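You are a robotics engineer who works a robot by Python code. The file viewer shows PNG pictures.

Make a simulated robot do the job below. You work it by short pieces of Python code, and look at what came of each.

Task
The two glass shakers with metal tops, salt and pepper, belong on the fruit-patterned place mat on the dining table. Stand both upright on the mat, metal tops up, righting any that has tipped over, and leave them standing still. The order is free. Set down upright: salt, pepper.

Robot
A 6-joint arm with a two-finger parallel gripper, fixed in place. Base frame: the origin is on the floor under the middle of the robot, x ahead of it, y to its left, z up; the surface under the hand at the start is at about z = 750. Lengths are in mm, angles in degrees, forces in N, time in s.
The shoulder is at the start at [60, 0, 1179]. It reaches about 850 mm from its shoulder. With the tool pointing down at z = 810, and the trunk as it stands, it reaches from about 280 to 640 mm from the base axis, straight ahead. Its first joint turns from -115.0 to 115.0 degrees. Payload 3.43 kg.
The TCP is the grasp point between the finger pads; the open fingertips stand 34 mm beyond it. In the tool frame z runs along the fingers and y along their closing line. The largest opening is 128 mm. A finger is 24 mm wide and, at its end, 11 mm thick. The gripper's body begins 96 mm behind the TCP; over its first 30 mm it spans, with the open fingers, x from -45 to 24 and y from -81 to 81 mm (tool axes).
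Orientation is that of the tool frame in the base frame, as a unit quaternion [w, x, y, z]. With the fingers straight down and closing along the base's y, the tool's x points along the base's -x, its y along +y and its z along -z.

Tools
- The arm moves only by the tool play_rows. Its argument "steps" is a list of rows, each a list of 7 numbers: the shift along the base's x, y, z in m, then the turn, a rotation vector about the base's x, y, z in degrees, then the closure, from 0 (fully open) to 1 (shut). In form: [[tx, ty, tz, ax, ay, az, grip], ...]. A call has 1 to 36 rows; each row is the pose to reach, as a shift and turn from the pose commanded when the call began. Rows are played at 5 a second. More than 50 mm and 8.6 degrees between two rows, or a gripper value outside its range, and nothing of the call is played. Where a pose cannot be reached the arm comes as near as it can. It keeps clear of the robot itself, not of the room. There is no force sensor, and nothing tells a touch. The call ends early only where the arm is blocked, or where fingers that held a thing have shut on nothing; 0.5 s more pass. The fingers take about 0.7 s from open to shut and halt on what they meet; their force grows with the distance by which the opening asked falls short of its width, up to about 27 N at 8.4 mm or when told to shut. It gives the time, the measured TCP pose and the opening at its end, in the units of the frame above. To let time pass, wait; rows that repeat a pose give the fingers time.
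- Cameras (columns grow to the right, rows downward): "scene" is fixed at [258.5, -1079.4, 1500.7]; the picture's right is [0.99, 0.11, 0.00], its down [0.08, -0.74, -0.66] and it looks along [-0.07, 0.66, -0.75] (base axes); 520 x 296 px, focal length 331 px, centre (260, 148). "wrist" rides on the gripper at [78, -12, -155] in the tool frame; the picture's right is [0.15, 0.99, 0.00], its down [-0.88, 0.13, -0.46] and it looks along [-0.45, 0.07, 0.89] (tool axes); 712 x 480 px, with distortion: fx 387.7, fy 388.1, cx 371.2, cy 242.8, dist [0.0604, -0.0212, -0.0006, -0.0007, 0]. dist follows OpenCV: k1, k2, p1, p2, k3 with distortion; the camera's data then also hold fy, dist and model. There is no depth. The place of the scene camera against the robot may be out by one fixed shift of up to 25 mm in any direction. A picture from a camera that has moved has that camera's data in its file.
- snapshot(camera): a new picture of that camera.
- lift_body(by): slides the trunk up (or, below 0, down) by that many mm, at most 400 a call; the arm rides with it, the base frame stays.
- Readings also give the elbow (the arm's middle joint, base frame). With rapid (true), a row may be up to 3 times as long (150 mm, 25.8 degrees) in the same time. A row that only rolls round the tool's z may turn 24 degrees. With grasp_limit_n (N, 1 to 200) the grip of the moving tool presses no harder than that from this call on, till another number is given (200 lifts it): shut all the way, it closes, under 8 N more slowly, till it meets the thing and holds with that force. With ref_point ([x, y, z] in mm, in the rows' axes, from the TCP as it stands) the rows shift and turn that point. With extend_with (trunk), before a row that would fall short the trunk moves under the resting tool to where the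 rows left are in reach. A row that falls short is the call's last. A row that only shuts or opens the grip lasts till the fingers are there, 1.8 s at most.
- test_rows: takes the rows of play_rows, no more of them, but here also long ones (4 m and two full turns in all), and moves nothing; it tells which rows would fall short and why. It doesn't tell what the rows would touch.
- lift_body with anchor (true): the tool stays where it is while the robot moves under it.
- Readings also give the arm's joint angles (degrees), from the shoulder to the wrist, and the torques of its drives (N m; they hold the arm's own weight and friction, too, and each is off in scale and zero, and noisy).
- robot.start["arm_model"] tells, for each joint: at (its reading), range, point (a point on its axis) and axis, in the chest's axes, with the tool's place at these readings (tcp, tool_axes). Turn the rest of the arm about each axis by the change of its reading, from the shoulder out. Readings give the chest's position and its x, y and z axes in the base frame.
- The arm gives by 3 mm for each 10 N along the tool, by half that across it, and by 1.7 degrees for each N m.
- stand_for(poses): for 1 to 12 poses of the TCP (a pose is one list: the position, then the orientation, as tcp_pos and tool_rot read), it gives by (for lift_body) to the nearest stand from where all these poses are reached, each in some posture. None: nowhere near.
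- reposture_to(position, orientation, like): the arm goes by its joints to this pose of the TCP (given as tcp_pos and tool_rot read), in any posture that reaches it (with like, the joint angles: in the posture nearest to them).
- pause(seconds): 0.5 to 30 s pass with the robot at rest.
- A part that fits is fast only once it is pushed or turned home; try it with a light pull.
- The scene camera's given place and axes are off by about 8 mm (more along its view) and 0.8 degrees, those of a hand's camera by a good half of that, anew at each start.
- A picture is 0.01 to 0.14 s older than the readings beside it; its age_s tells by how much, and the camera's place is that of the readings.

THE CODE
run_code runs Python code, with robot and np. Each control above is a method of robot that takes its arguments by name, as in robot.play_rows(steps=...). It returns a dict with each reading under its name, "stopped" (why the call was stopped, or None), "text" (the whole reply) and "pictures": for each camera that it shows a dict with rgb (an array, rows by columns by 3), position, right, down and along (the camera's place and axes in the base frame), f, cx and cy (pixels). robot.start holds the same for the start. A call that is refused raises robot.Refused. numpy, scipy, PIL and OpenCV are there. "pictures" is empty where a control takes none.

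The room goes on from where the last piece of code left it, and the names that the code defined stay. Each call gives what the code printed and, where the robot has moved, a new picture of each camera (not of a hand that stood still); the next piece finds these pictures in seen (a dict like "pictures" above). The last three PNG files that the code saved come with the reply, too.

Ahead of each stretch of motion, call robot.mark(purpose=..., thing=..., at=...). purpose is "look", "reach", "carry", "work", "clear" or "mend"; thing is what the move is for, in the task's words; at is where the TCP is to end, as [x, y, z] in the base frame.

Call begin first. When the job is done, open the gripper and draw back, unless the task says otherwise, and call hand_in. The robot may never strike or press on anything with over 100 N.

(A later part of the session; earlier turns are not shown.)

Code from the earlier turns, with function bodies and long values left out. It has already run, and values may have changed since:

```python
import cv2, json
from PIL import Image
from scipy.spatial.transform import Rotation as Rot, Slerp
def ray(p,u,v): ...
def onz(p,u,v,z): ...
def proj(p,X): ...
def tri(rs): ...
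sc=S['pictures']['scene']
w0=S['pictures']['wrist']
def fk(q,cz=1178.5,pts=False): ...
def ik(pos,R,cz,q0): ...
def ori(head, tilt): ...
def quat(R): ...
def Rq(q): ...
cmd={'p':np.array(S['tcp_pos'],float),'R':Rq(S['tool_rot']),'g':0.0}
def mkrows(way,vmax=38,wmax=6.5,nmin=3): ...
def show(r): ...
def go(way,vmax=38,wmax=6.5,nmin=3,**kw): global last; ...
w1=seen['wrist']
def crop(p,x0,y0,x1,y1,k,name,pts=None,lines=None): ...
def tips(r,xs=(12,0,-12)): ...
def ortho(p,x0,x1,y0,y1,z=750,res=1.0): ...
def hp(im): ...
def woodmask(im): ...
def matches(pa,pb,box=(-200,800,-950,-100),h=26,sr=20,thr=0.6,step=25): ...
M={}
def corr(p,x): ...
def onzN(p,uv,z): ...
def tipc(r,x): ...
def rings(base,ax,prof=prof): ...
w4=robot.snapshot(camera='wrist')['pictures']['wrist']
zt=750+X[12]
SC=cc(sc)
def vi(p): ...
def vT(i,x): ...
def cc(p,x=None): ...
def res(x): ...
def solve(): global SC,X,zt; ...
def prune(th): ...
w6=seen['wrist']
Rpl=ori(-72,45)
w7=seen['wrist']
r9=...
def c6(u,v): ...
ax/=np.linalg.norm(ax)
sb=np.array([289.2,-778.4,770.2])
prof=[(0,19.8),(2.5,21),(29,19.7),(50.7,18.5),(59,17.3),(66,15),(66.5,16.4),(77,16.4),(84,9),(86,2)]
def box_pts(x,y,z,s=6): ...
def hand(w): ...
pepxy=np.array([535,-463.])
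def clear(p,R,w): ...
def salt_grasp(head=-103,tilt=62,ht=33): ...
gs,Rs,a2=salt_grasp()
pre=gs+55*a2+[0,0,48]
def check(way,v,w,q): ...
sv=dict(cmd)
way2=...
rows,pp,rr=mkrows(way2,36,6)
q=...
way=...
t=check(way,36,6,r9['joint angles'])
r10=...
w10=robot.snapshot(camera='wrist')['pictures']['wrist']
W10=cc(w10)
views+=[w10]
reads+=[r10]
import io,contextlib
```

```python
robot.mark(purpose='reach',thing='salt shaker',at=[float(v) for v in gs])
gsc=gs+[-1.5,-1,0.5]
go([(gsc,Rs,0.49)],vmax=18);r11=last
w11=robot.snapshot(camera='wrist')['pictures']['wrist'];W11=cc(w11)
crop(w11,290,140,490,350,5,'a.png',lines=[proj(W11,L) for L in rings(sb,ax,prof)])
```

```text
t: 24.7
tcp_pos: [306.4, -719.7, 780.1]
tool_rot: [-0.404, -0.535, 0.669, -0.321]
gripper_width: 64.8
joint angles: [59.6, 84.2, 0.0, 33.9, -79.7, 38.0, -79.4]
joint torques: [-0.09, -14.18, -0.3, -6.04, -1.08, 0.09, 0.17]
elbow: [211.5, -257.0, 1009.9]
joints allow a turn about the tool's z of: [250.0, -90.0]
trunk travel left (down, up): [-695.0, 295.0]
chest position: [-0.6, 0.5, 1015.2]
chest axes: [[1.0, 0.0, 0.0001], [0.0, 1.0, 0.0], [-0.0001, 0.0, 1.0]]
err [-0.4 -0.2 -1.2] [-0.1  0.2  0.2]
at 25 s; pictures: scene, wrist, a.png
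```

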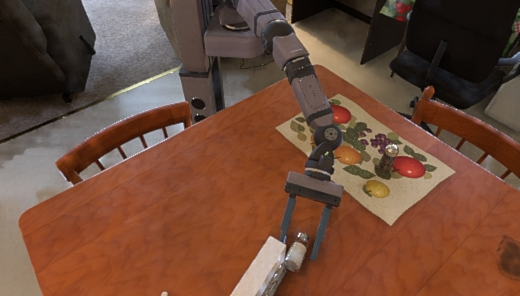

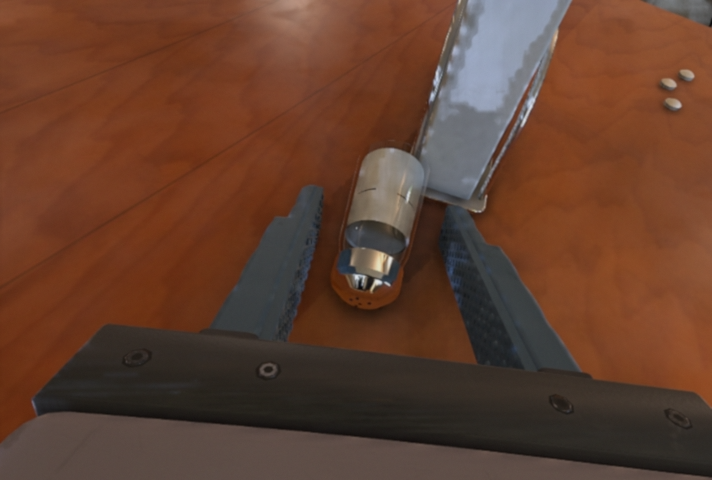

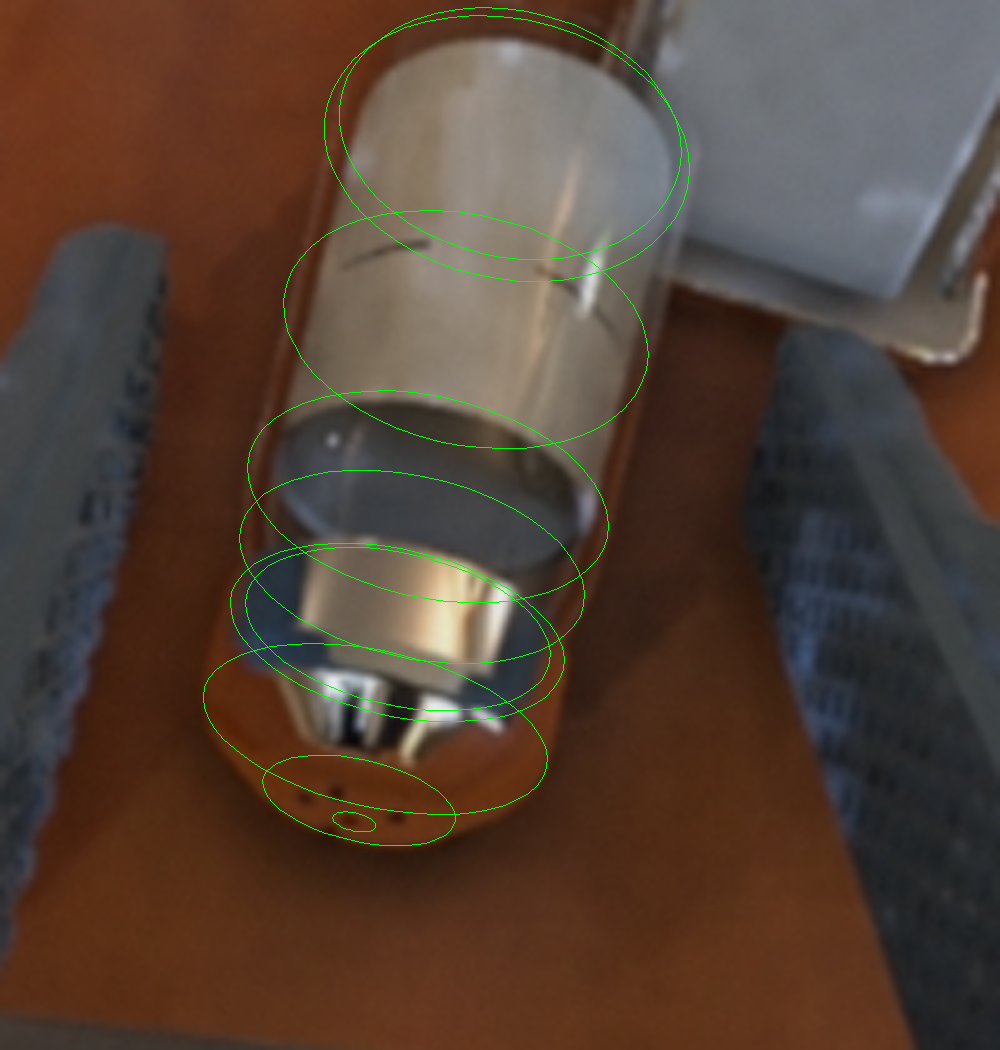

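```python
r12=robot.play_rows(steps=[[0,0,0,0,0,0,1.0]],grasp_limit_n=24);cmd['g']=1.0;print(r12['text'])
w12=robot.snapshot(camera='wrist')['pictures']['wrist'];W12=cc(w12)
crop(w12,290,140,490,350,5,'a.png')
```

```text
t: 26.0
tcp_pos: [306.8, -719.5, 780.2]
tool_rot: [-0.404, -0.535, 0.669, -0.322]
gripper_width: 38.1
joint angles: [59.5, 84.2, 0.0, 33.8, -79.7, 38.1, -79.4]
joint torques: [0.01, -14.39, -0.08, -5.68, -1.04, 0.29, 0.16]
elbow: [211.5, -258.7, 1012.5]
joints allow a turn about the tool's z of: [250.0, -90.0]
trunk travel left (down, up): [-695.0, 295.0]
chest position: [-0.6, 0.5, 1015.2]
chest axes: [[1.0, 0.0, 0.0], [0.0, 1.0, -0.0001], [0.0, 0.0001, 1.0]]
at 26 s; pictures: scene, wrist, a.png
```

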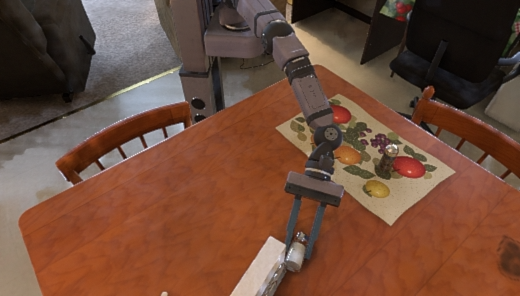

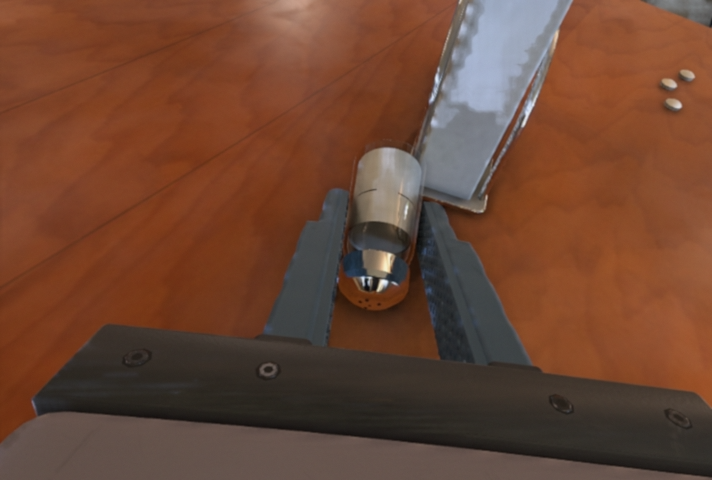

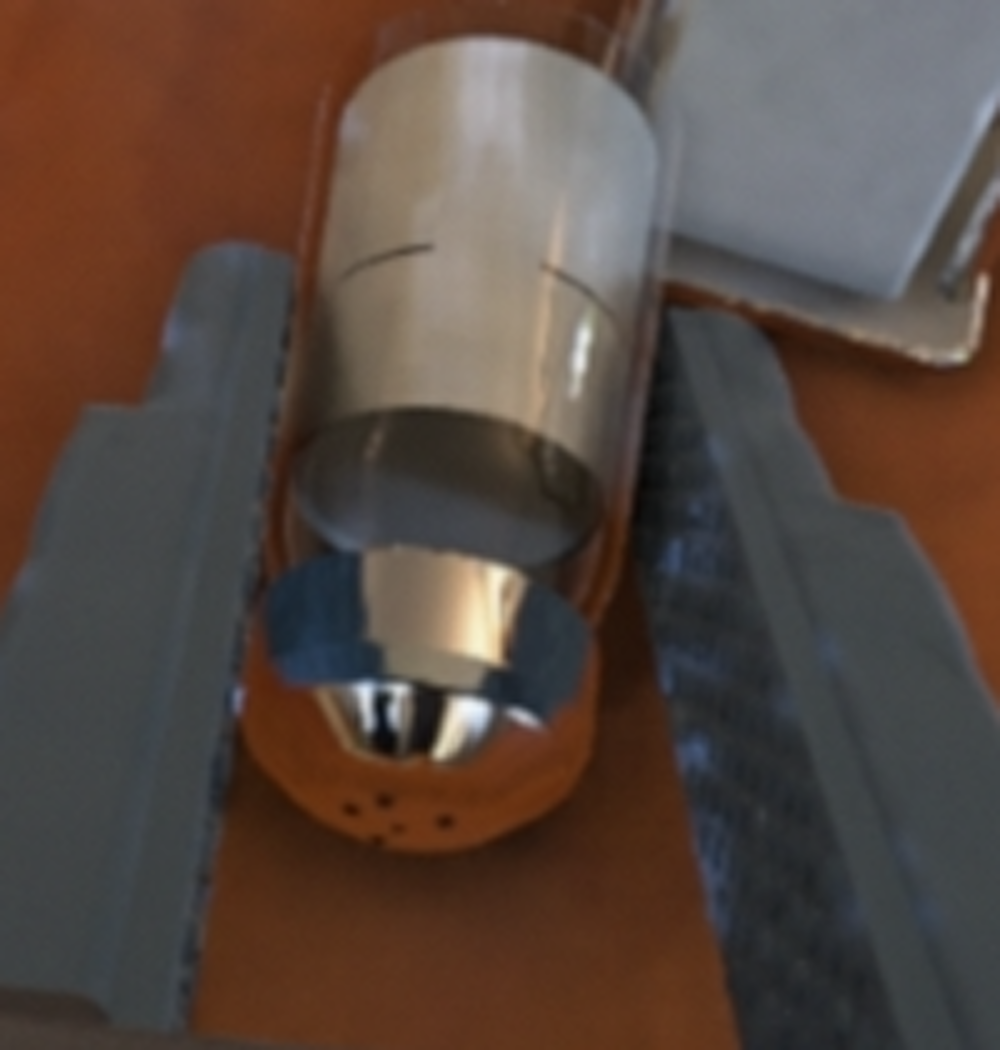

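```python
def c12(u,v): return (290+u/5,140+v/5)
ptsS=[]
for h,a,b in[(86,(348,820),(398,828)),(50.7,(430,488),(447,492)),(5,(513,153),(497,150))]:
    P=sb+h*ax;d=onz(W12,*c12(*b),P[2])-onz(W11,*c12(*a),P[2]);print(h,d,onz(W11,*c12(*a),P[2])-P);ptsS.append(P+d)
ax2=ptsS[0]-ptsS[2];ax2/=np.linalg.norm(ax2);sb2=ptsS[1]-50.7*ax2
R12=Rq(r12['tool_rot']);p12=np.array(r12['tcp_pos'])
axT=R12.T@ax2;sbT=R12.T@(sb2-p12);print('heading',np.degrees(np.arctan2(ax2[1],ax2[0])),axT*100,sbT)
def upright(head,axT):
    R=ori(head,-30.7);v=R@axT;c=np.cross(v,[0,0,1]);return Rot.from_rotvec(c/np.linalg.norm(c)*np.arccos(v[2])).as_matrix()@R
Rf=upright(-110,axT);zm=zt+3;pf=np.array([425,-385,zm])-Rf@sbT;print(pf)
way=[(gsc+22*a2+[2,0,30],Rs,1),([335,-620,875],ori(-104,42),1),([405,-435,880],ori(-110,-18),1),(pf+[0,0,25],Rf,1)]
t=check(way,36,6,r12['joint angles'])
robot.mark(purpose='carry',thing='salt shaker',at=[float(v) for v in pf])
if 'every row' in t['text']:
    go(way,36,6);r13=last
    w13=robot.snapshot(camera='wrist')['pictures']['wrist']
    Image.fromarray(np.hstack([cv2.resize(w['rgb'][130:330,310:460],None,fx=5,fy=5,interpolation=cv2.INTER_CUBIC) for w in(w12,w13)])).save('b.png')
```

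```text
86 [-4.   1.3  0. ] [ 0.5 -0.2  0. ]
50.7 [-1.2  0.7  0. ] [-0.8 -2.   0. ]
5 [ 2.2 -0.5  0. ] [-2.1 -3.3  0. ]
heading 75.08284109023876 [-51.   -3.8 -85.9] [19.7  1.4 58.8]
[ 419.7 -397.   812.6]
[ 308.3 -714.7  788.6] [ 59.1  81.9   0.   36.9 -80.4  38.4 -77.9] 0.0 [106.5  27.7   0.   13.2]
[ 313.1 -700.1  809. ] [ 58.   75.    0.   47.1 -84.   38.9 -72.6] 0.0 [110.3  43.    5.9  33.5]
[ 319.2 -678.6  832.7] [ 57.   67.4   0.   53.8 -74.6  38.8 -79.8] 0.0 [126.3  65.7  28.5  55.1]
[ 325.1 -655.6  855.4] [ 56.3  61.2   0.   57.5 -62.8  40.1 -89.8] 0.0 [127.5  90.2  63.4  75.8]
[ 331.1 -633.1  871.3] [ 55.6  57.    0.   58.8 -51.5  42.8 -99.2] 0.0 [133.2 114.5  88.1  90. ]
[ 337.4 -612.6  875.4] [  55.3   55.1    0.    58.4  -42.    46.2 -106.7] 0.0 [130.7 137.5 105.6  92.6]
[ 343.7 -593.4  876.4] [  55.1   54.2    0.    56.9  -33.7   50.1 -112.6] 0.0 [128.5 159.7 118.3  92.4]
[ 350.2 -574.9  877.2] [  55.1   54.     0.    54.7  -26.3   54.7 -117.4] 0.0 [128.7 181.7 132.5  92.4]
[ 356.8 -557.   877.9] [  55.2   54.4    0.    51.7  -19.9   59.9 -121.3] 0.0 [130.6 203.4 148.3  92.6]
[ 363.4 -539.6  878.5] [  55.5   55.4    0.    48.1  -14.2   65.5 -124.3] 0.0 [133.5 225.  165.3  93.1]
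[ 370.1 -522.5  879. ] [  55.8   57.     0.    43.9   -9.    71.4 -126.4] 0.0 [126.2 246.4 183.3  93.9]
[ 376.8 -505.8  879.4] [  56.2   59.1    0.    39.1   -4.3   77.5 -127.7] 0.0 [114.6 247.7 201.9  95. ]
[ 383.5 -489.1  879.6] [  56.6   61.8    0.    33.5    0.2   83.9 -128.4] 0.0 [102.1 246.1 221.   96.3]
[ 390.2 -472.5  879.8] [  57.    65.5    0.    26.7    4.5   90.7 -128.3] 0.0 [ 92.2 245.  240.5  95.7]
[ 396.9 -455.9  880. ] [  57.4   72.6    0.    13.3    9.   100.5 -127. ] 0.2 [ 85.7 244.8 260.3  95.2]
[ 403.5 -439.   880. ] [  57.8   73.2    0.    13.3   13.5  103.1 -126. ] 2.9 [ 83.1 246.  253.3  95. ]
[ 410.  -422.1  872.6] [  58.4   74.7    0.    13.3   18.4  104.7 -125.8] 1.9 [ 81.6 245.9 241.3  87.2]
[ 415.4 -408.1  853.8] [  58.8   74.2    0.    19.6   22.1  101.9 -127.6] 0.0 [ 76.2 238.2 223.5  68.4]
[ 418.6 -399.7  841.4] [  59.    73.7    0.    23.9   24.2   99.9 -129.1] 0.0 [ 75.7 234.3 213.7  56. ]
[ 419.7 -397.   837.6] [  59.1   73.8    0.    24.7   25.    99.5 -129.5] 0.0 [ 75.8 233.6 211.1  52.2]
every row is in reach
t: 29.7
tcp_pos: [401.8, -443.9, 877.9]
tool_rot: [0.105, -0.574, 0.809, 0.071]
gripper_width: 38.0
joint angles: [57.6, 74.4, 0.0, 11.7, 11.8, 102.5, -126.6]
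joint torques: [0.32, -13.68, 0.04, -5.79, 0.32, 0.13, 0.08]
elbow: [221.4, -250.2, 1064.7]
out of reach, approached as far as the arm can: row 16 (row 16: the arm is stretched; short by 6.0 mm and 2.0 degrees)
joints allow a turn about the tool's z of: [300.0, -40.0]
trunk travel left (down, up): [-695.0, 295.0]
chest position: [0.4, -0.9, 1020.1]
chest axes: [[1.0, 0.0, 0.0001], [0.0, 1.0, 0.0], [-0.0001, 0.0, 1.0]]
err [-17.9 -46.9  40.3] [-14.6   7.1   0.3]
at 30 s; pictures: scene, wrist, b.png
```

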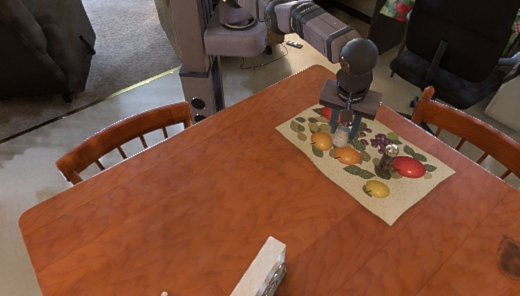

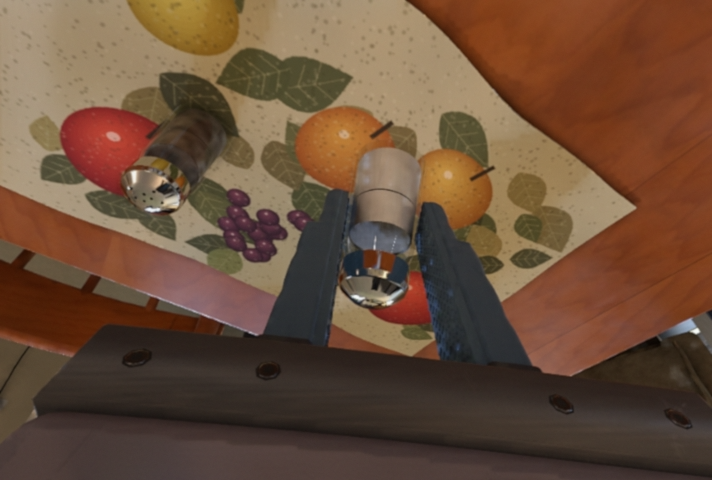

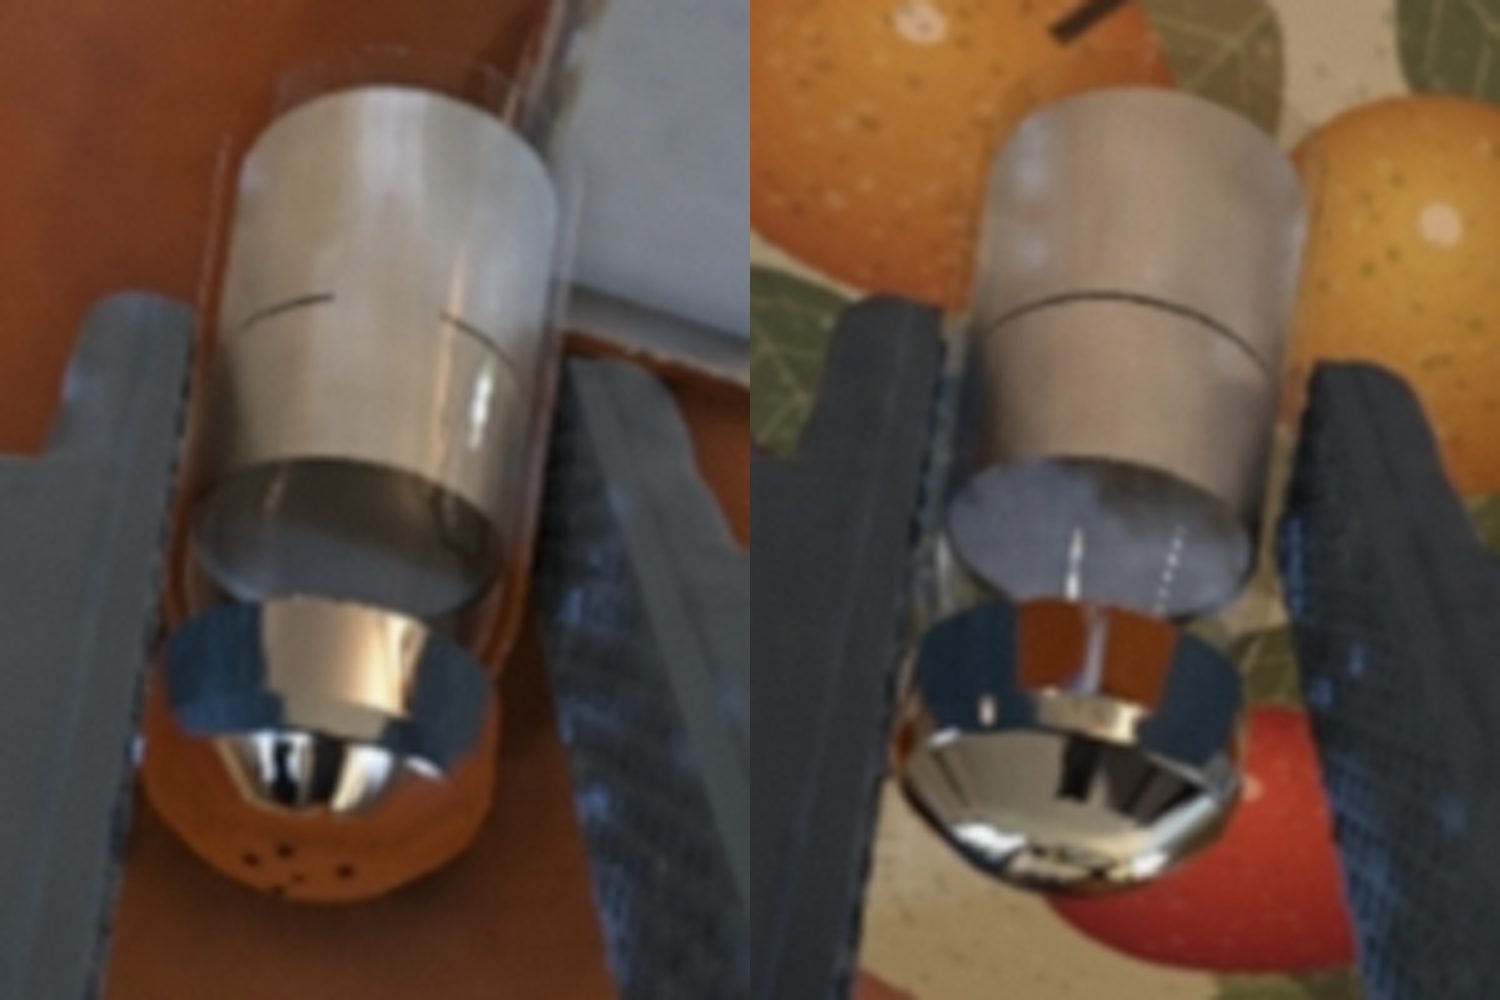

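```python
cmd.update(p=np.array(r13['tcp_pos'],float),R=Rq(r13['tool_rot']),g=1.0)
pf=np.array([412,-357,zm])-Rf@sbT;print(pf)
way=[(pf+[0,0,25],Rf,1)]
t=check(way,28,5,r13['joint angles'])
robot.mark(purpose='carry',thing='salt shaker',at=[float(v) for v in pf])
if 'every row' in t['text']:
    go(way,28,5);r14=last
    w14=robot.snapshot(camera='wrist')['pictures']['wrist'];s14=robot.snapshot(camera='scene')['pictures']['scene']
    R14=Rq(r14['tool_rot']);p14=np.array(r14['tcp_pos']);print('axis',R14@axT*100,'base',p14+R14@sbT)
    crop(w14,290,120,490,330,5,'a.png',lines=[proj(cc(w14),L) for L in rings(p14+R14@sbT,R14@axT,prof)])
    crop(s14,300,90,420,195,9,'b.png')
```

```text
[ 406.7 -369.   812.6]
[ 402.2 -438.5  875. ] [  57.7   69.9    0.    20.6   12.7   98.8 -127.4] 0.0 [ 84.  246.1 252.   89.9]
[ 403.2 -422.5  866.4] [  57.9   64.9    0.    32.8   15.4   93.7 -129.2] 0.0 [ 86.8 248.2 244.   81. ]
[ 404.6 -401.1  854.9] [  58.3   62.     0.    41.9   19.2   90.4 -131.3] 0.0 [ 88.9 249.9 235.5  69.3]
[ 405.8 -383.2  845.3] [  58.6   60.6    0.    47.7   22.3   88.5 -133.1] 0.0 [ 94.8 250.5 230.8  59.8]
[ 406.5 -372.5  839.5] [  58.7   60.1    0.    50.8   24.1   87.7 -134.3] 0.0 [ 94.7 252.2 229.1  54.1]
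[ 406.7 -369.   837.6] [  58.7   60.     0.    51.7   24.7   87.4 -134.7] 0.0 [ 92.8 253.  228.8  52.2]
would fall short: row 2, 3, 4, 5, 6 (row 2: joint 3 at its end (1 is at the shoulder); short by 11.0 mm and 2.0 degrees; another posture of the arm reaches the last pose; with extend_with the robot looks for a place from which the rows are in reach)
at 30 s; pictures: scene, wrist
```

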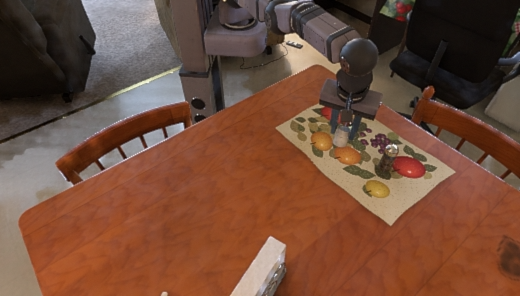

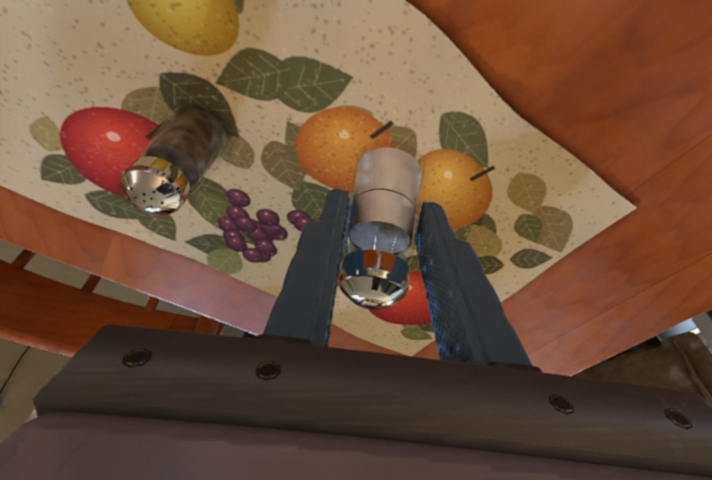

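```python
pt=pf+[0,0,52];qa=np.array(r13['joint angles']);qb,e=ik(pt,Rf,1020,[58.7,60,0,51.7,24.7,87.4,-134.7]);print(qb,e)
ok=True
for s in np.linspace(0,1,6):
    p,R=fk(qa+s*(qb-qa),1020);c=clear(p,R,38);print(p,c,(p+R@sbT)[2]-zm);ok&=c[0]>50 and (p+R@sbT)[2]-zm>30
if ok:
    robot.mark(purpose='carry',thing='salt shaker',at=[float(v) for v in pf])
    r14=robot.reposture_to(position=[float(v) for v in pt],orientation=[float(v) for v in quat(Rf)],like=[float(v) for v in qb]);print(r14['text'])
    w14=robot.snapshot(camera='wrist')['pictures']['wrist'];s14=robot.snapshot(camera='scene')['pictures']['scene']
    R14=Rq(r14['tool_rot']);p14=np.array(r14['tcp_pos']);print('axis',R14@axT*100,'base',p14+R14@sbT,p14-pt)
    crop(w14,290,120,490,330,5,'a.png',lines=[proj(cc(w14),L) for L in rings(p14+R14@sbT,R14@axT,prof)])
    crop(s14,300,90,420,195,9,'b.png')
```

```text
[  58.7   58.4    0.    50.6   24.7   89.9 -133.6] 3.5436672123662327e-13
[ 401.  -443.8  878.6] [ 83.4 246.1 255.7  93.6] 64.75519775795647
[ 404.5 -432.4  875. ] [ 83.2 246.8 249.5  89.7] 61.02150846406596
[ 406.8 -419.   871.8] [ 84.9 249.7 245.2  86.3] 57.87881974023799
[ 408.  -403.9  869. ] [ 87.2 252.7 243.   83.4] 55.34265719539019
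[ 407.9 -387.2  866.6] [ 93.4 255.6 243.2  81.1] 53.39758145705116
[ 406.7 -369.   864.6] [103.5 261.  245.8  79.2] 51.99999966352118
t: 31.7
tcp_pos: [406.3, -369.3, 865.8]
tool_rot: [0.226, -0.557, 0.788, 0.135]
gripper_width: 38.0
joint angles: [58.7, 57.9, 0.0, 51.3, 24.6, 89.4, -133.6]
joint torques: [-0.1, -13.08, 0.1, -5.58, 0.76, 0.38, 0.07]
elbow: [199.8, -229.5, 1145.8]
trunk travel left (down, up): [-699.0, 291.0]
chest position: [0.6, -1.0, 1020.2]
chest axes: [[1.0, 0.0, -0.0001], [0.0, 1.0, 0.0001], [0.0001, -0.0001, 1.0]]
axis [  0.    0.4 100. ] base [ 411.6 -357.6  805.1] [-0.4 -0.3  1.2]
at 32 s; pictures: scene, wrist, a.png, b.png
```

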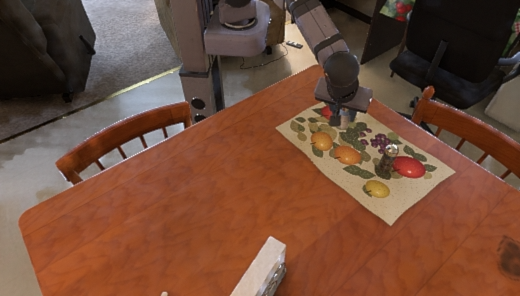

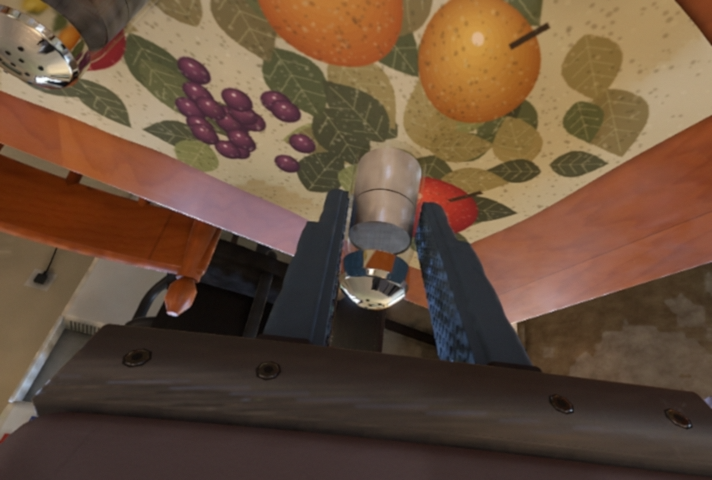

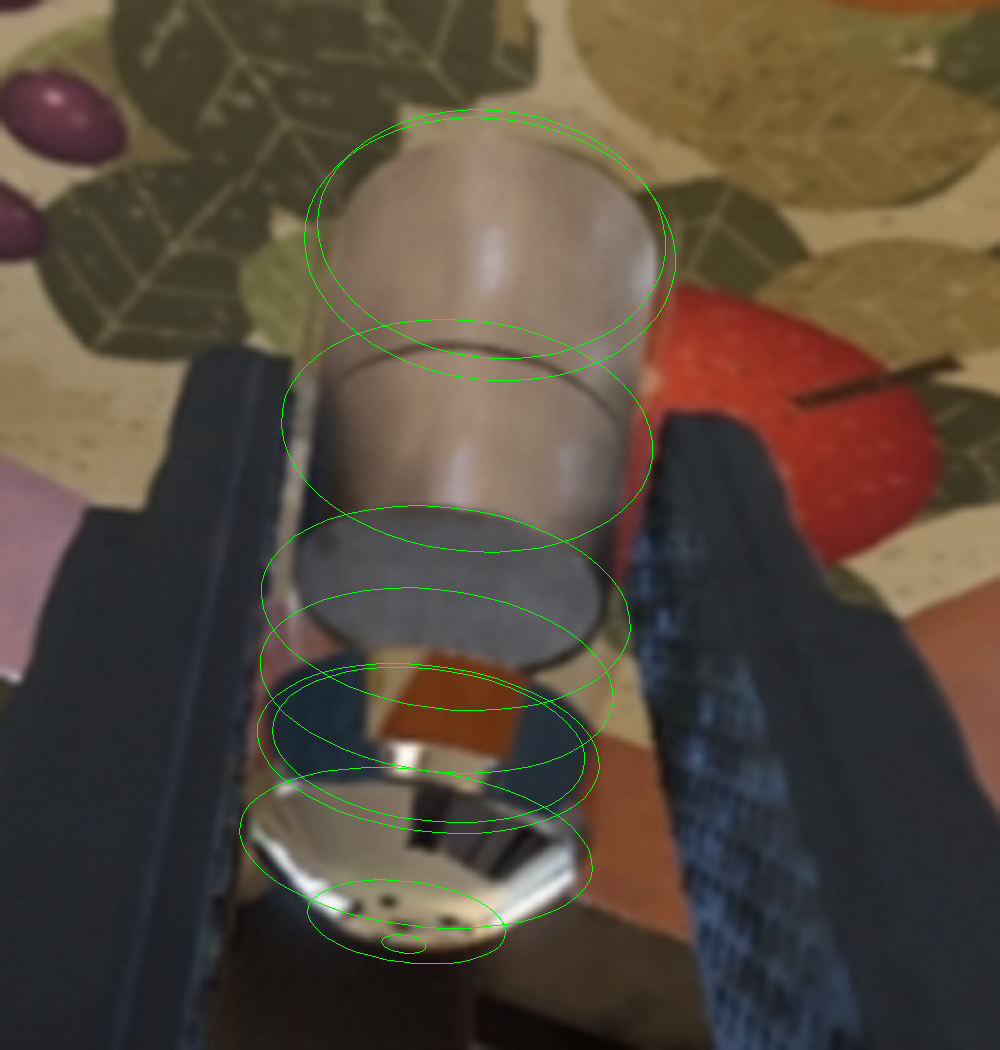

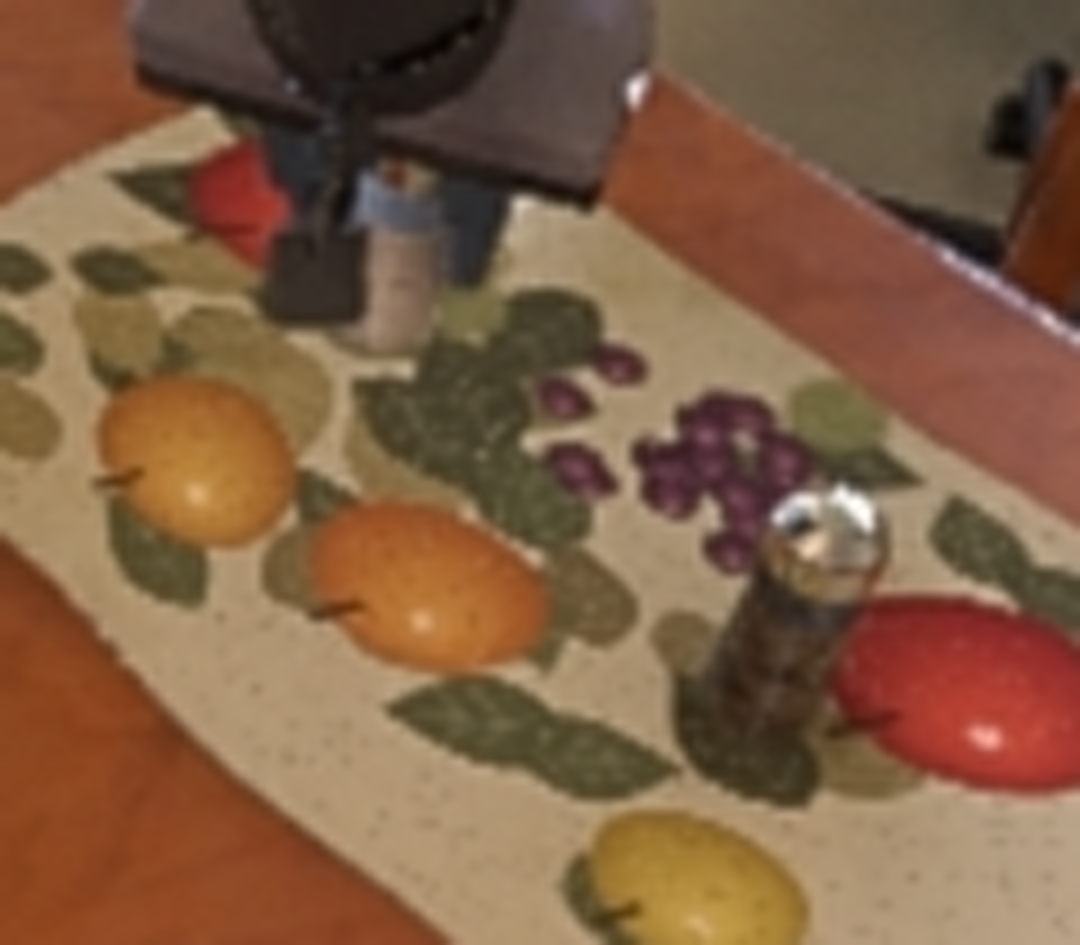

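```python
cmd.update(p=p14.copy(),R=R14,g=1.0)
tgt=p14+[0,0,-53.3]
robot.mark(purpose='carry',thing='salt shaker',at=[float(v) for v in tgt])
rows=[[0,0,-d/1000,0,0,0,1.0] for d in(8,22,35,44,49,52,53.3)]
r15=robot.play_rows(steps=rows);cmd['p']=tgt;print(r15['text'])
w15=robot.snapshot(camera='wrist')['pictures']['wrist']
R15=Rq(r15['tool_rot']);p15=np.array(r15['tcp_pos']);print('axis',R15@axT*100,'base',p15+R15@sbT)
Image.fromarray(np.hstack([cv2.resize(w['rgb'][120:330,310:460],None,fx=5,fy=5,interpolation=cv2.INTER_CUBIC) for w in(w14,w15)])).save('b.png')
# mat height as the hand camera sees it
W13,W14,W15=cc(w13),cc(w14),cc(w15);box=(280,560,-460,-220)
A=ortho(W15,*box,zm,0.5)
for Wk in (W13,W14,SC):
    B=ortho(Wk,*box,zm,0.5)
    for (x,y) in [(490,-372),(488,-338),(350,-390),(345,-330),(440,-405)]:
        j=int((x-box[0])*2);i=int((box[3]-y)*2);h=36;s=16
        c=cv2.matchTemplate(B[i-h-s:i+h+s,j-h-s:j+h+s],cv2.GaussianBlur(A,(0,0),1.5)[i-h:i+h,j-h:j+h],cv2.TM_CCOEFF_NORMED);ii,jj=np.unravel_index(c.argmax(),c.shape)
        Pa=np.array([x,y,zm]);Pb=Pa+[(jj-s)/2,-(ii-s)/2,0]
        print(Pb-Pa,round(float(c.max()),2),tri([ray(W15,*proj(W15,Pa)[0]),ray(Wk,*proj(Wk,Pb)[0])]))
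```

```text
t: 33.4
tcp_pos: [404.7, -369.2, 814.7]
tool_rot: [0.228, -0.557, 0.787, 0.134]
gripper_width: 38.0
joint angles: [58.9, 62.4, 0.0, 52.6, 24.9, 84.3, -136.2]
joint torques: [0.04, -10.46, -0.08, -4.85, 0.09, -0.14, 0.09]
elbow: [205.6, -240.0, 1127.0]
joints allow a turn about the tool's z of: [300.0, -30.0]
trunk travel left (down, up): [-699.0, 291.0]
chest position: [0.2, -0.6, 1020.3]
chest axes: [[1.0, 0.0, 0.0004], [0.0, 1.0, -0.0003], [-0.0004, 0.0003, 1.0]]
axis [ -0.4   0.3 100. ] base [ 410.3 -357.4  754. ]
[1.  1.5 0. ] 0.71 (array([ 492.6, -368.4,  748.5]), [0.4, 0.4])
[8.  1.5 0. ] 0.69 (array([ 504.3, -317. ,  731.7]), [2.0, 2.0])
[-1.5  1.   0. ] 0.98 (array([ 348.6, -385. ,  745.9]), [0.7, 0.7])
[-1.5  1.5  0. ] 0.33 (array([ 343.6, -324.2,  747.1]), [0.7, 0.7])
[ 8. -6.  0.] 0.52 (array([ 451.4, -394.9,  731.4]), [4.6, 4.6])
[0.  4.5 0. ] 0.99 (array([ 497.9, -360.4,  740.4]), [1.5, 1.5])
[0. 5. 0.] 0.99 (array([ 496.3, -323.2,  739.6]), [1.4, 1.4])
[-2.  4.  0.] 0.98 (array([ 346.9, -373. ,  730.8]), [0.8, 0.8])
[-2.5  5.   0. ] 0.98 (array([ 341.4, -308.8,  734.1]), [1.0, 1.0])
[-0.5  4.   0. ] 0.98 (array([ 445.7, -393.8,  737.2]), [1.3, 1.3])
[0.5 0.  0. ] 0.96 (array([ 490.9, -371. ,  750.8]), [0.0, 0.0])
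[0. 1. 0.] 0.97 (array([ 487.9, -337.7,  752.2]), [0.4, 0.4])
[-1.5  0.   0. ] 0.93 (array([ 349.3, -385.3,  746.5]), [0.3, 0.3])
[-2.  0.  0.] 0.94 (array([ 344. , -323.1,  745.7]), [0.4, 0.4])
[ 0. -1.  0.] 0.92 (array([ 440.7, -403.8,  749.9]), [0.3, 0.3])
at 33 s; pictures: scene, wrist, b.png
```

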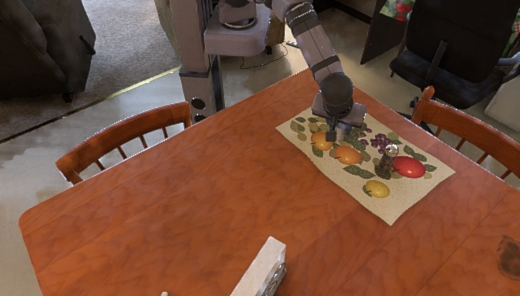

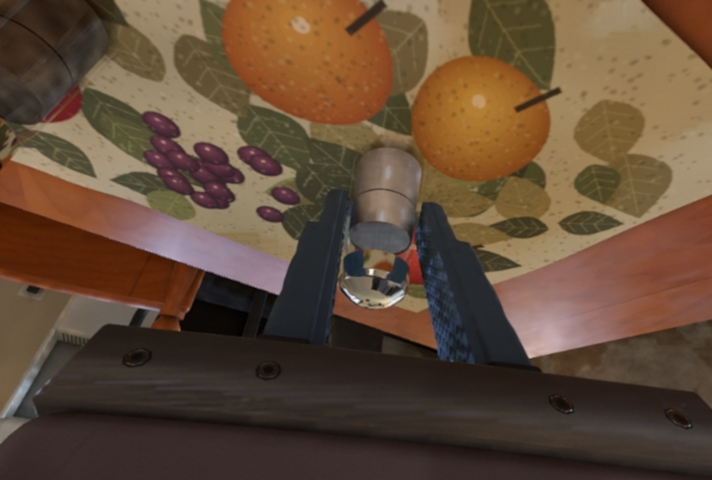

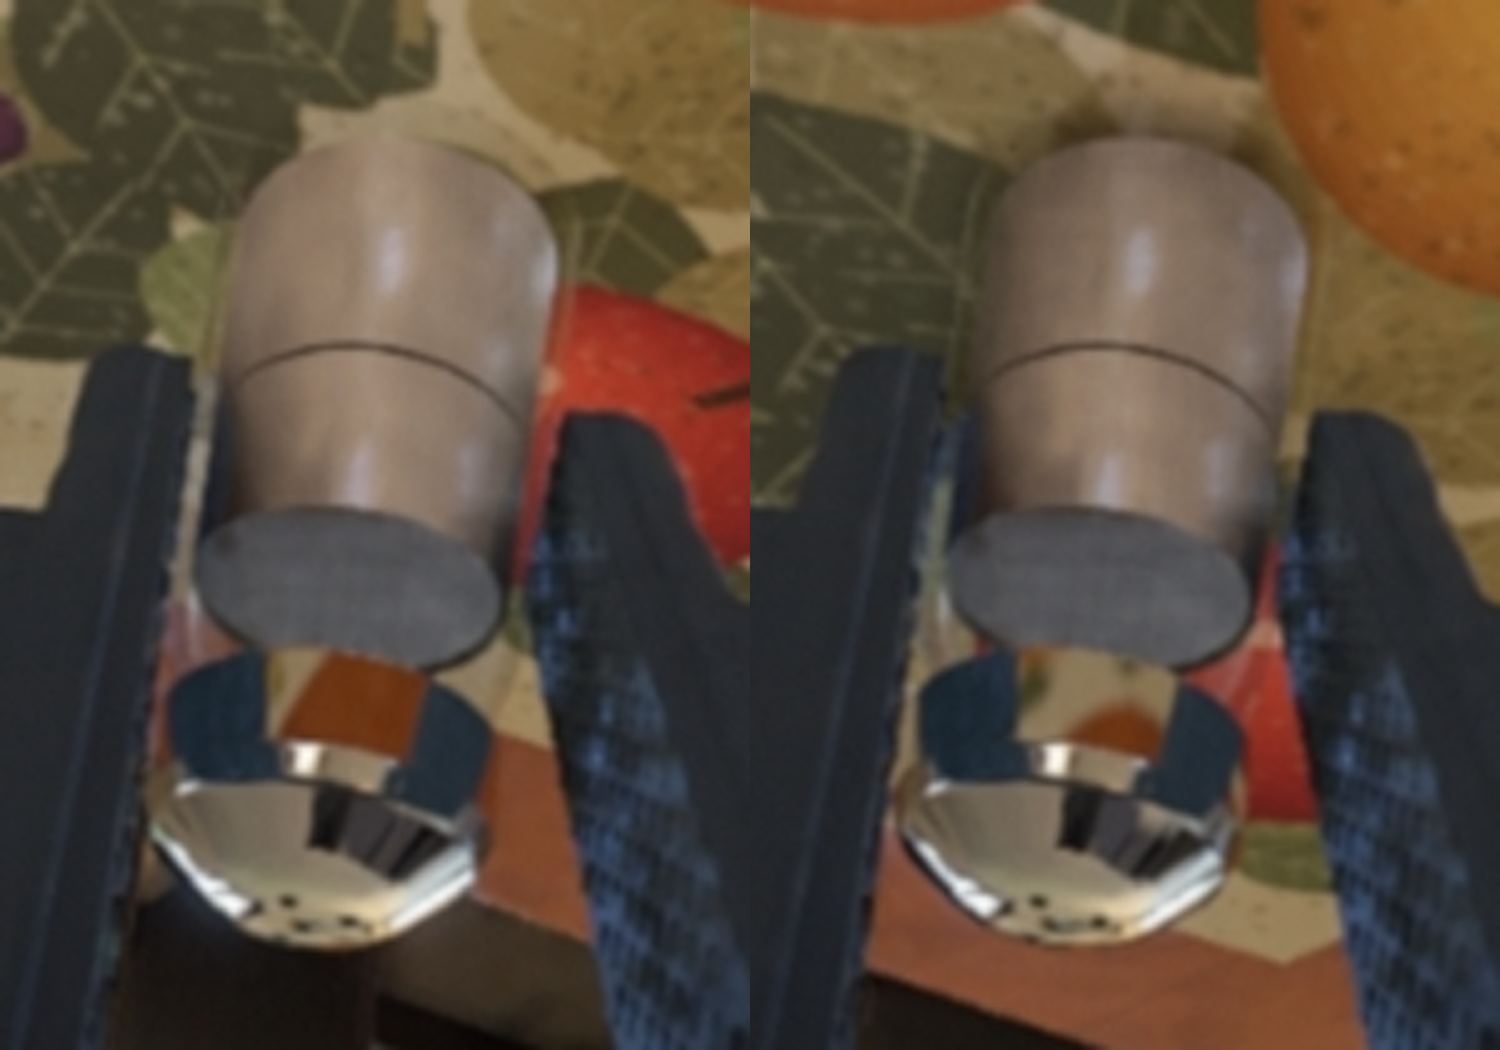

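```python
end=tgt+[-5,25,125]
robot.mark(purpose='clear',thing='salt shaker',at=[float(v) for v in tgt])
r16=robot.play_rows(steps=[[0,0,0,0,0,0,0.42]]);cmd['g']=0.42;print(r16['text'])
w16=robot.snapshot(camera='wrist')['pictures']['wrist']
Image.fromarray(np.hstack([cv2.resize(w['rgb'][120:330,310:460],None,fx=5,fy=5,interpolation=cv2.INTER_CUBIC) for w in(w15,w16)])).save('b.png')
sb=p15+R15@sbT;ax=np.array([0,0,1.])
way=[(tgt+[-4,-10,50],Rf,0.42),(tgt+[-12,-25,150],ori(-110,-8),0.2)]
t=check(way,30,5,r16['joint angles'])
```

```text
t: 34.0
tcp_pos: [406.1, -368.5, 811.2]
tool_rot: [0.227, -0.557, 0.787, 0.135]
gripper_width: 74.3
joint angles: [58.8, 62.4, 0.0, 53.3, 25.0, 83.7, -136.5]
joint torques: [-0.25, -13.04, -0.22, -5.04, 0.58, 0.32, 0.09]
elbow: [205.1, -238.8, 1125.6]
joints allow a turn about the tool's z of: [300.0, -30.0]
trunk travel left (down, up): [-699.0, 291.0]
chest position: [0.4, -0.8, 1020.2]
chest axes: [[1.0, 0.0, 0.0002], [0.0, 1.0, -0.0002], [-0.0002, 0.0002, 1.0]]
[ 405.7 -370.9  820. ] [  58.9   61.6    0.    52.1   24.7   85.5 -135.6] 0.0 [ 80.9 247.5  16.1  33.9]
[ 403.9 -375.4  842. ] [  59.3   60.8    0.    49.4   24.5   89.  -134.5] 0.0 [ 81.9 247.6  18.2  55.9]
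[ 401.8 -380.3  868.2] [  59.4   59.2    0.    46.9   23.7   92.1 -132.9] 0.0 [ 84.7 253.9  24.7  82. ]
[ 399.9 -384.3  892.1] [  58.2   54.9    0.    48.6   20.2   91.2 -130.9] 0.0 [ 87.8 274.4  45.5 105.9]
[ 398.1 -388.   914.7] [  56.9   51.2    0.    49.7   16.5   90.5 -128.7] 0.0 [ 91.3 292.   62.8 128.7]
[ 396.5 -391.2  935.6] [  55.4   48.     0.    50.5   12.7   89.9 -126.6] 0.0 [ 99.3 311.7  81.  150. ]
[ 395.2 -393.2  951.2] [  54.1   45.5    0.    51.2    9.4   89.4 -124.8] 0.0 [107.9 329.5  94.5 166.3]
[ 394.5 -394.1  959.8] [  53.2   44.1    0.    51.8    7.4   88.9 -123.7] 0.0 [113.3 340.5 102.1 175.3]
[ 394.3 -394.3  962.5] [  53.    43.6    0.    52.     6.7   88.8 -123.4] 0.0 [115.1 344.2 104.5 178.2]
every row is in reach
at 34 s; pictures: scene, wrist, b.png
```

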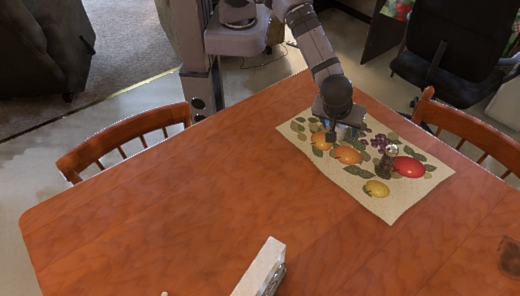

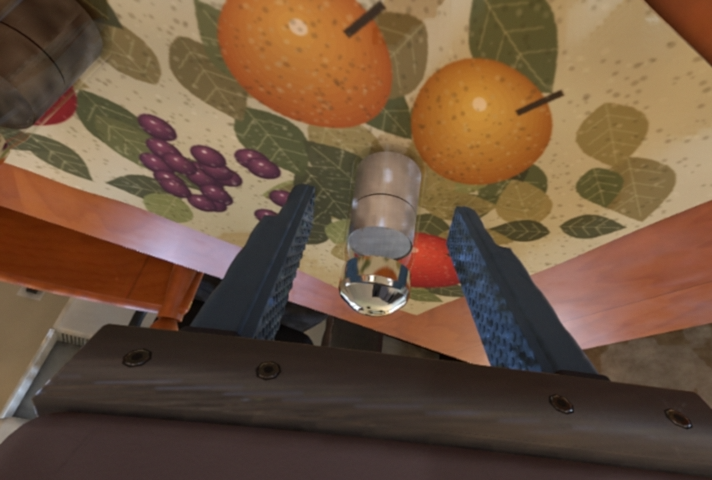

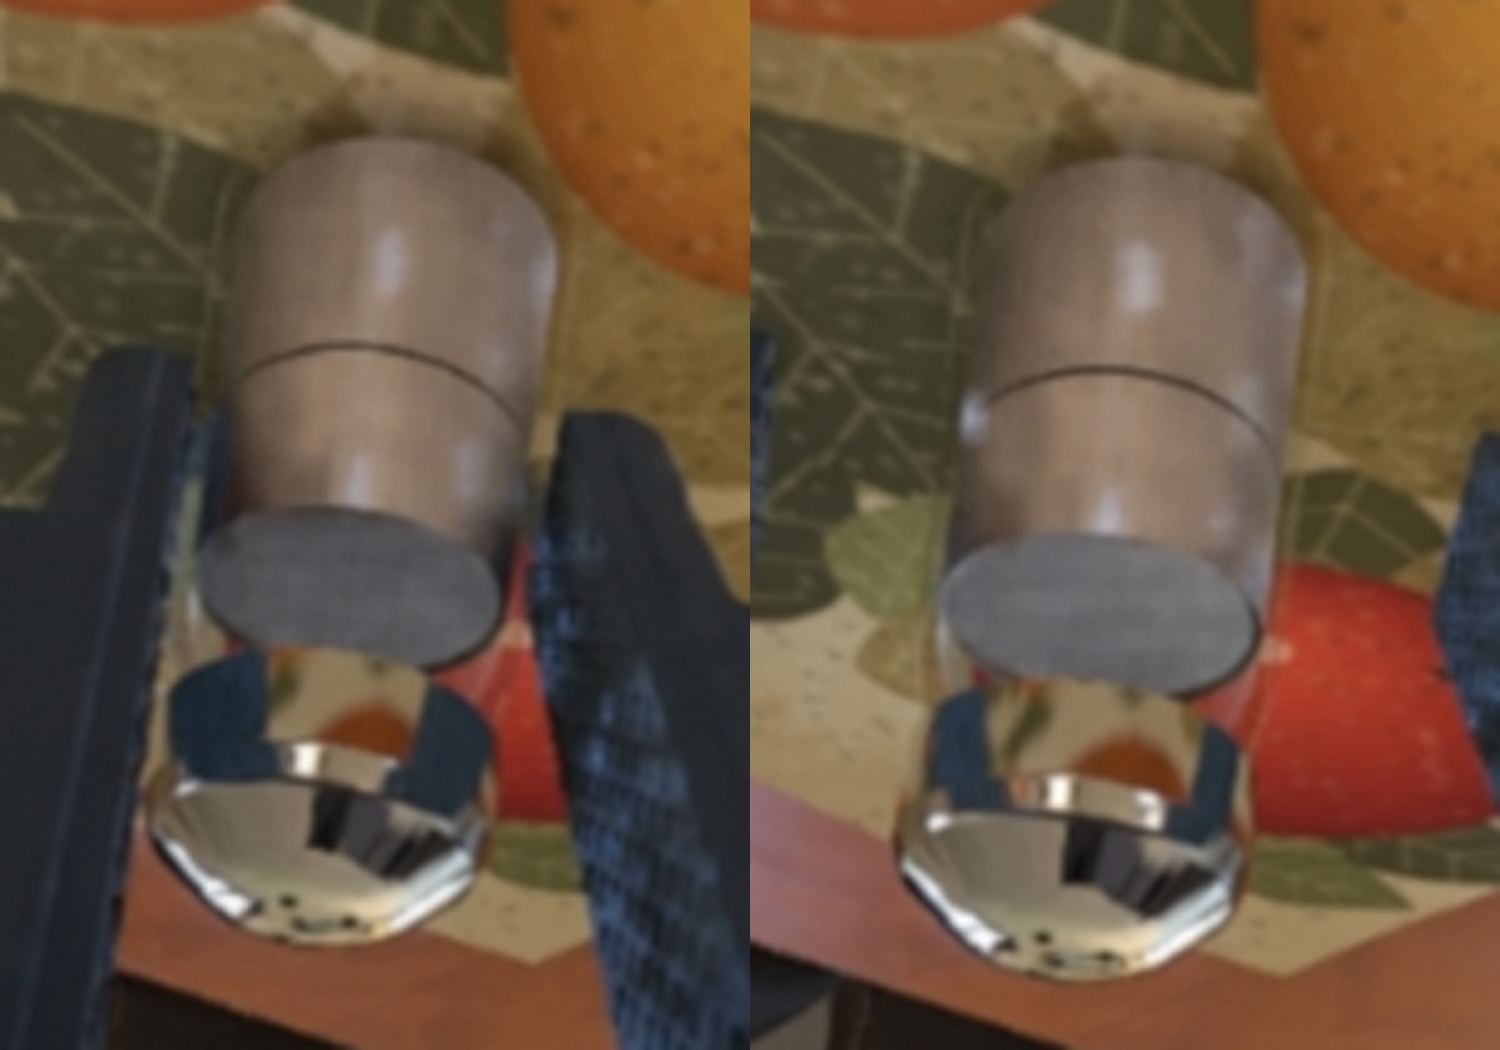

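```python
way=[(tgt+[-4,-10,50],Rf,0.36),(tgt+[-20,-25,185],ori(-110,-4),0.0)]
t=check(way,32,5.5,r16['joint angles'])
robot.mark(purpose='clear',thing='salt shaker',at=[float(v) for v in way[-1][0]])
if 'every row' in t['text']:
    go(way,32,5.5)
    w17=robot.snapshot(camera='wrist')['pictures']['wrist'];s17=robot.snapshot(camera='scene')['pictures']['scene']
    L=rings([410.5,-357.4,zm],[0,0,1],prof)+rings([535,-463,zm],[0,0,1],prof)
    crop(w17,0,0,712,360,2,'a.png',lines=[proj(cc(w17),l) for l in L])
    Image.fromarray(np.vstack([cv2.resize(s['rgb'][70:],None,fx=2.5,fy=2.5,interpolation=cv2.INTER_CUBIC) for s in(sc,s17)])).save('b.png')
```

```text
[ 405.7 -371.1  820.5] [  58.9   61.6    0.    52.    24.7   85.6 -135.6] 0.0 [ 80.5 247.4  16.6  34.3]
[ 403.9 -376.1  844.1] [  59.3   60.8    0.    48.9   24.5   89.4 -134.4] 0.0 [ 79.5 247.5  20.8  57.9]
[ 401.2 -381.   874.1] [  59.2   58.1    0.    47.5   22.9   91.8 -132.5] 0.0 [ 82.3 258.5  36.3  87.7]
[ 398.3 -385.2  903.1] [  57.8   53.     0.    49.5   18.9   90.9 -130.2] 0.0 [ 85.2 282.   57.8 116.6]
[ 395.1 -388.9  931.3] [  56.4   48.7    0.    50.6   14.7   90.6 -127.8] 0.0 [ 94.7 304.2  79.9 145.1]
[ 391.8 -391.8  958.6] [  54.8   44.9    0.    51.1   10.3   90.5 -125.4] 0.0 [110.9 330.8 103.4 173.2]
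[ 388.8 -393.5  980.6] [  53.3   42.     0.    51.3    6.5   90.6 -123.5] 0.0 [127.3 355.2 122.7 196. ]
[ 386.9 -394.2  993.3] [  52.4   40.4    0.    51.5    4.2   90.6 -122.4] 0.0 [137.8 370.4 134.  209.4]
[ 386.3 -394.3  997.5] [  52.    39.8    0.    51.6    3.4   90.7 -122.1] 0.0 [141.4 375.5 137.8 213.8]
every row is in reach
t: 36.2
tcp_pos: [387.0, -394.5, 996.4]
tool_rot: [0.032, -0.573, 0.819, 0.022]
gripper_width: 126.3
joint angles: [52.2, 40.1, 0.0, 52.1, 3.7, 90.0, -122.2]
joint torques: [0.1, -10.8, -0.09, -5.73, 0.21, 0.04, 0.03]
elbow: [192.9, -171.8, 1225.4]
joints allow a turn about the tool's z of: [290.0, -50.0]
trunk travel left (down, up): [-699.0, 291.0]
chest position: [0.4, -0.8, 1020.2]
chest axes: [[1.0, 0.0, 0.0002], [0.0, 1.0, -0.0001], [-0.0002, 0.0001, 1.0]]
err [ 0.7 -0.2 -1.1] [ 0.4 -0.2 -0. ]
at 36 s; pictures: scene, wrist, a.png, b.png
```

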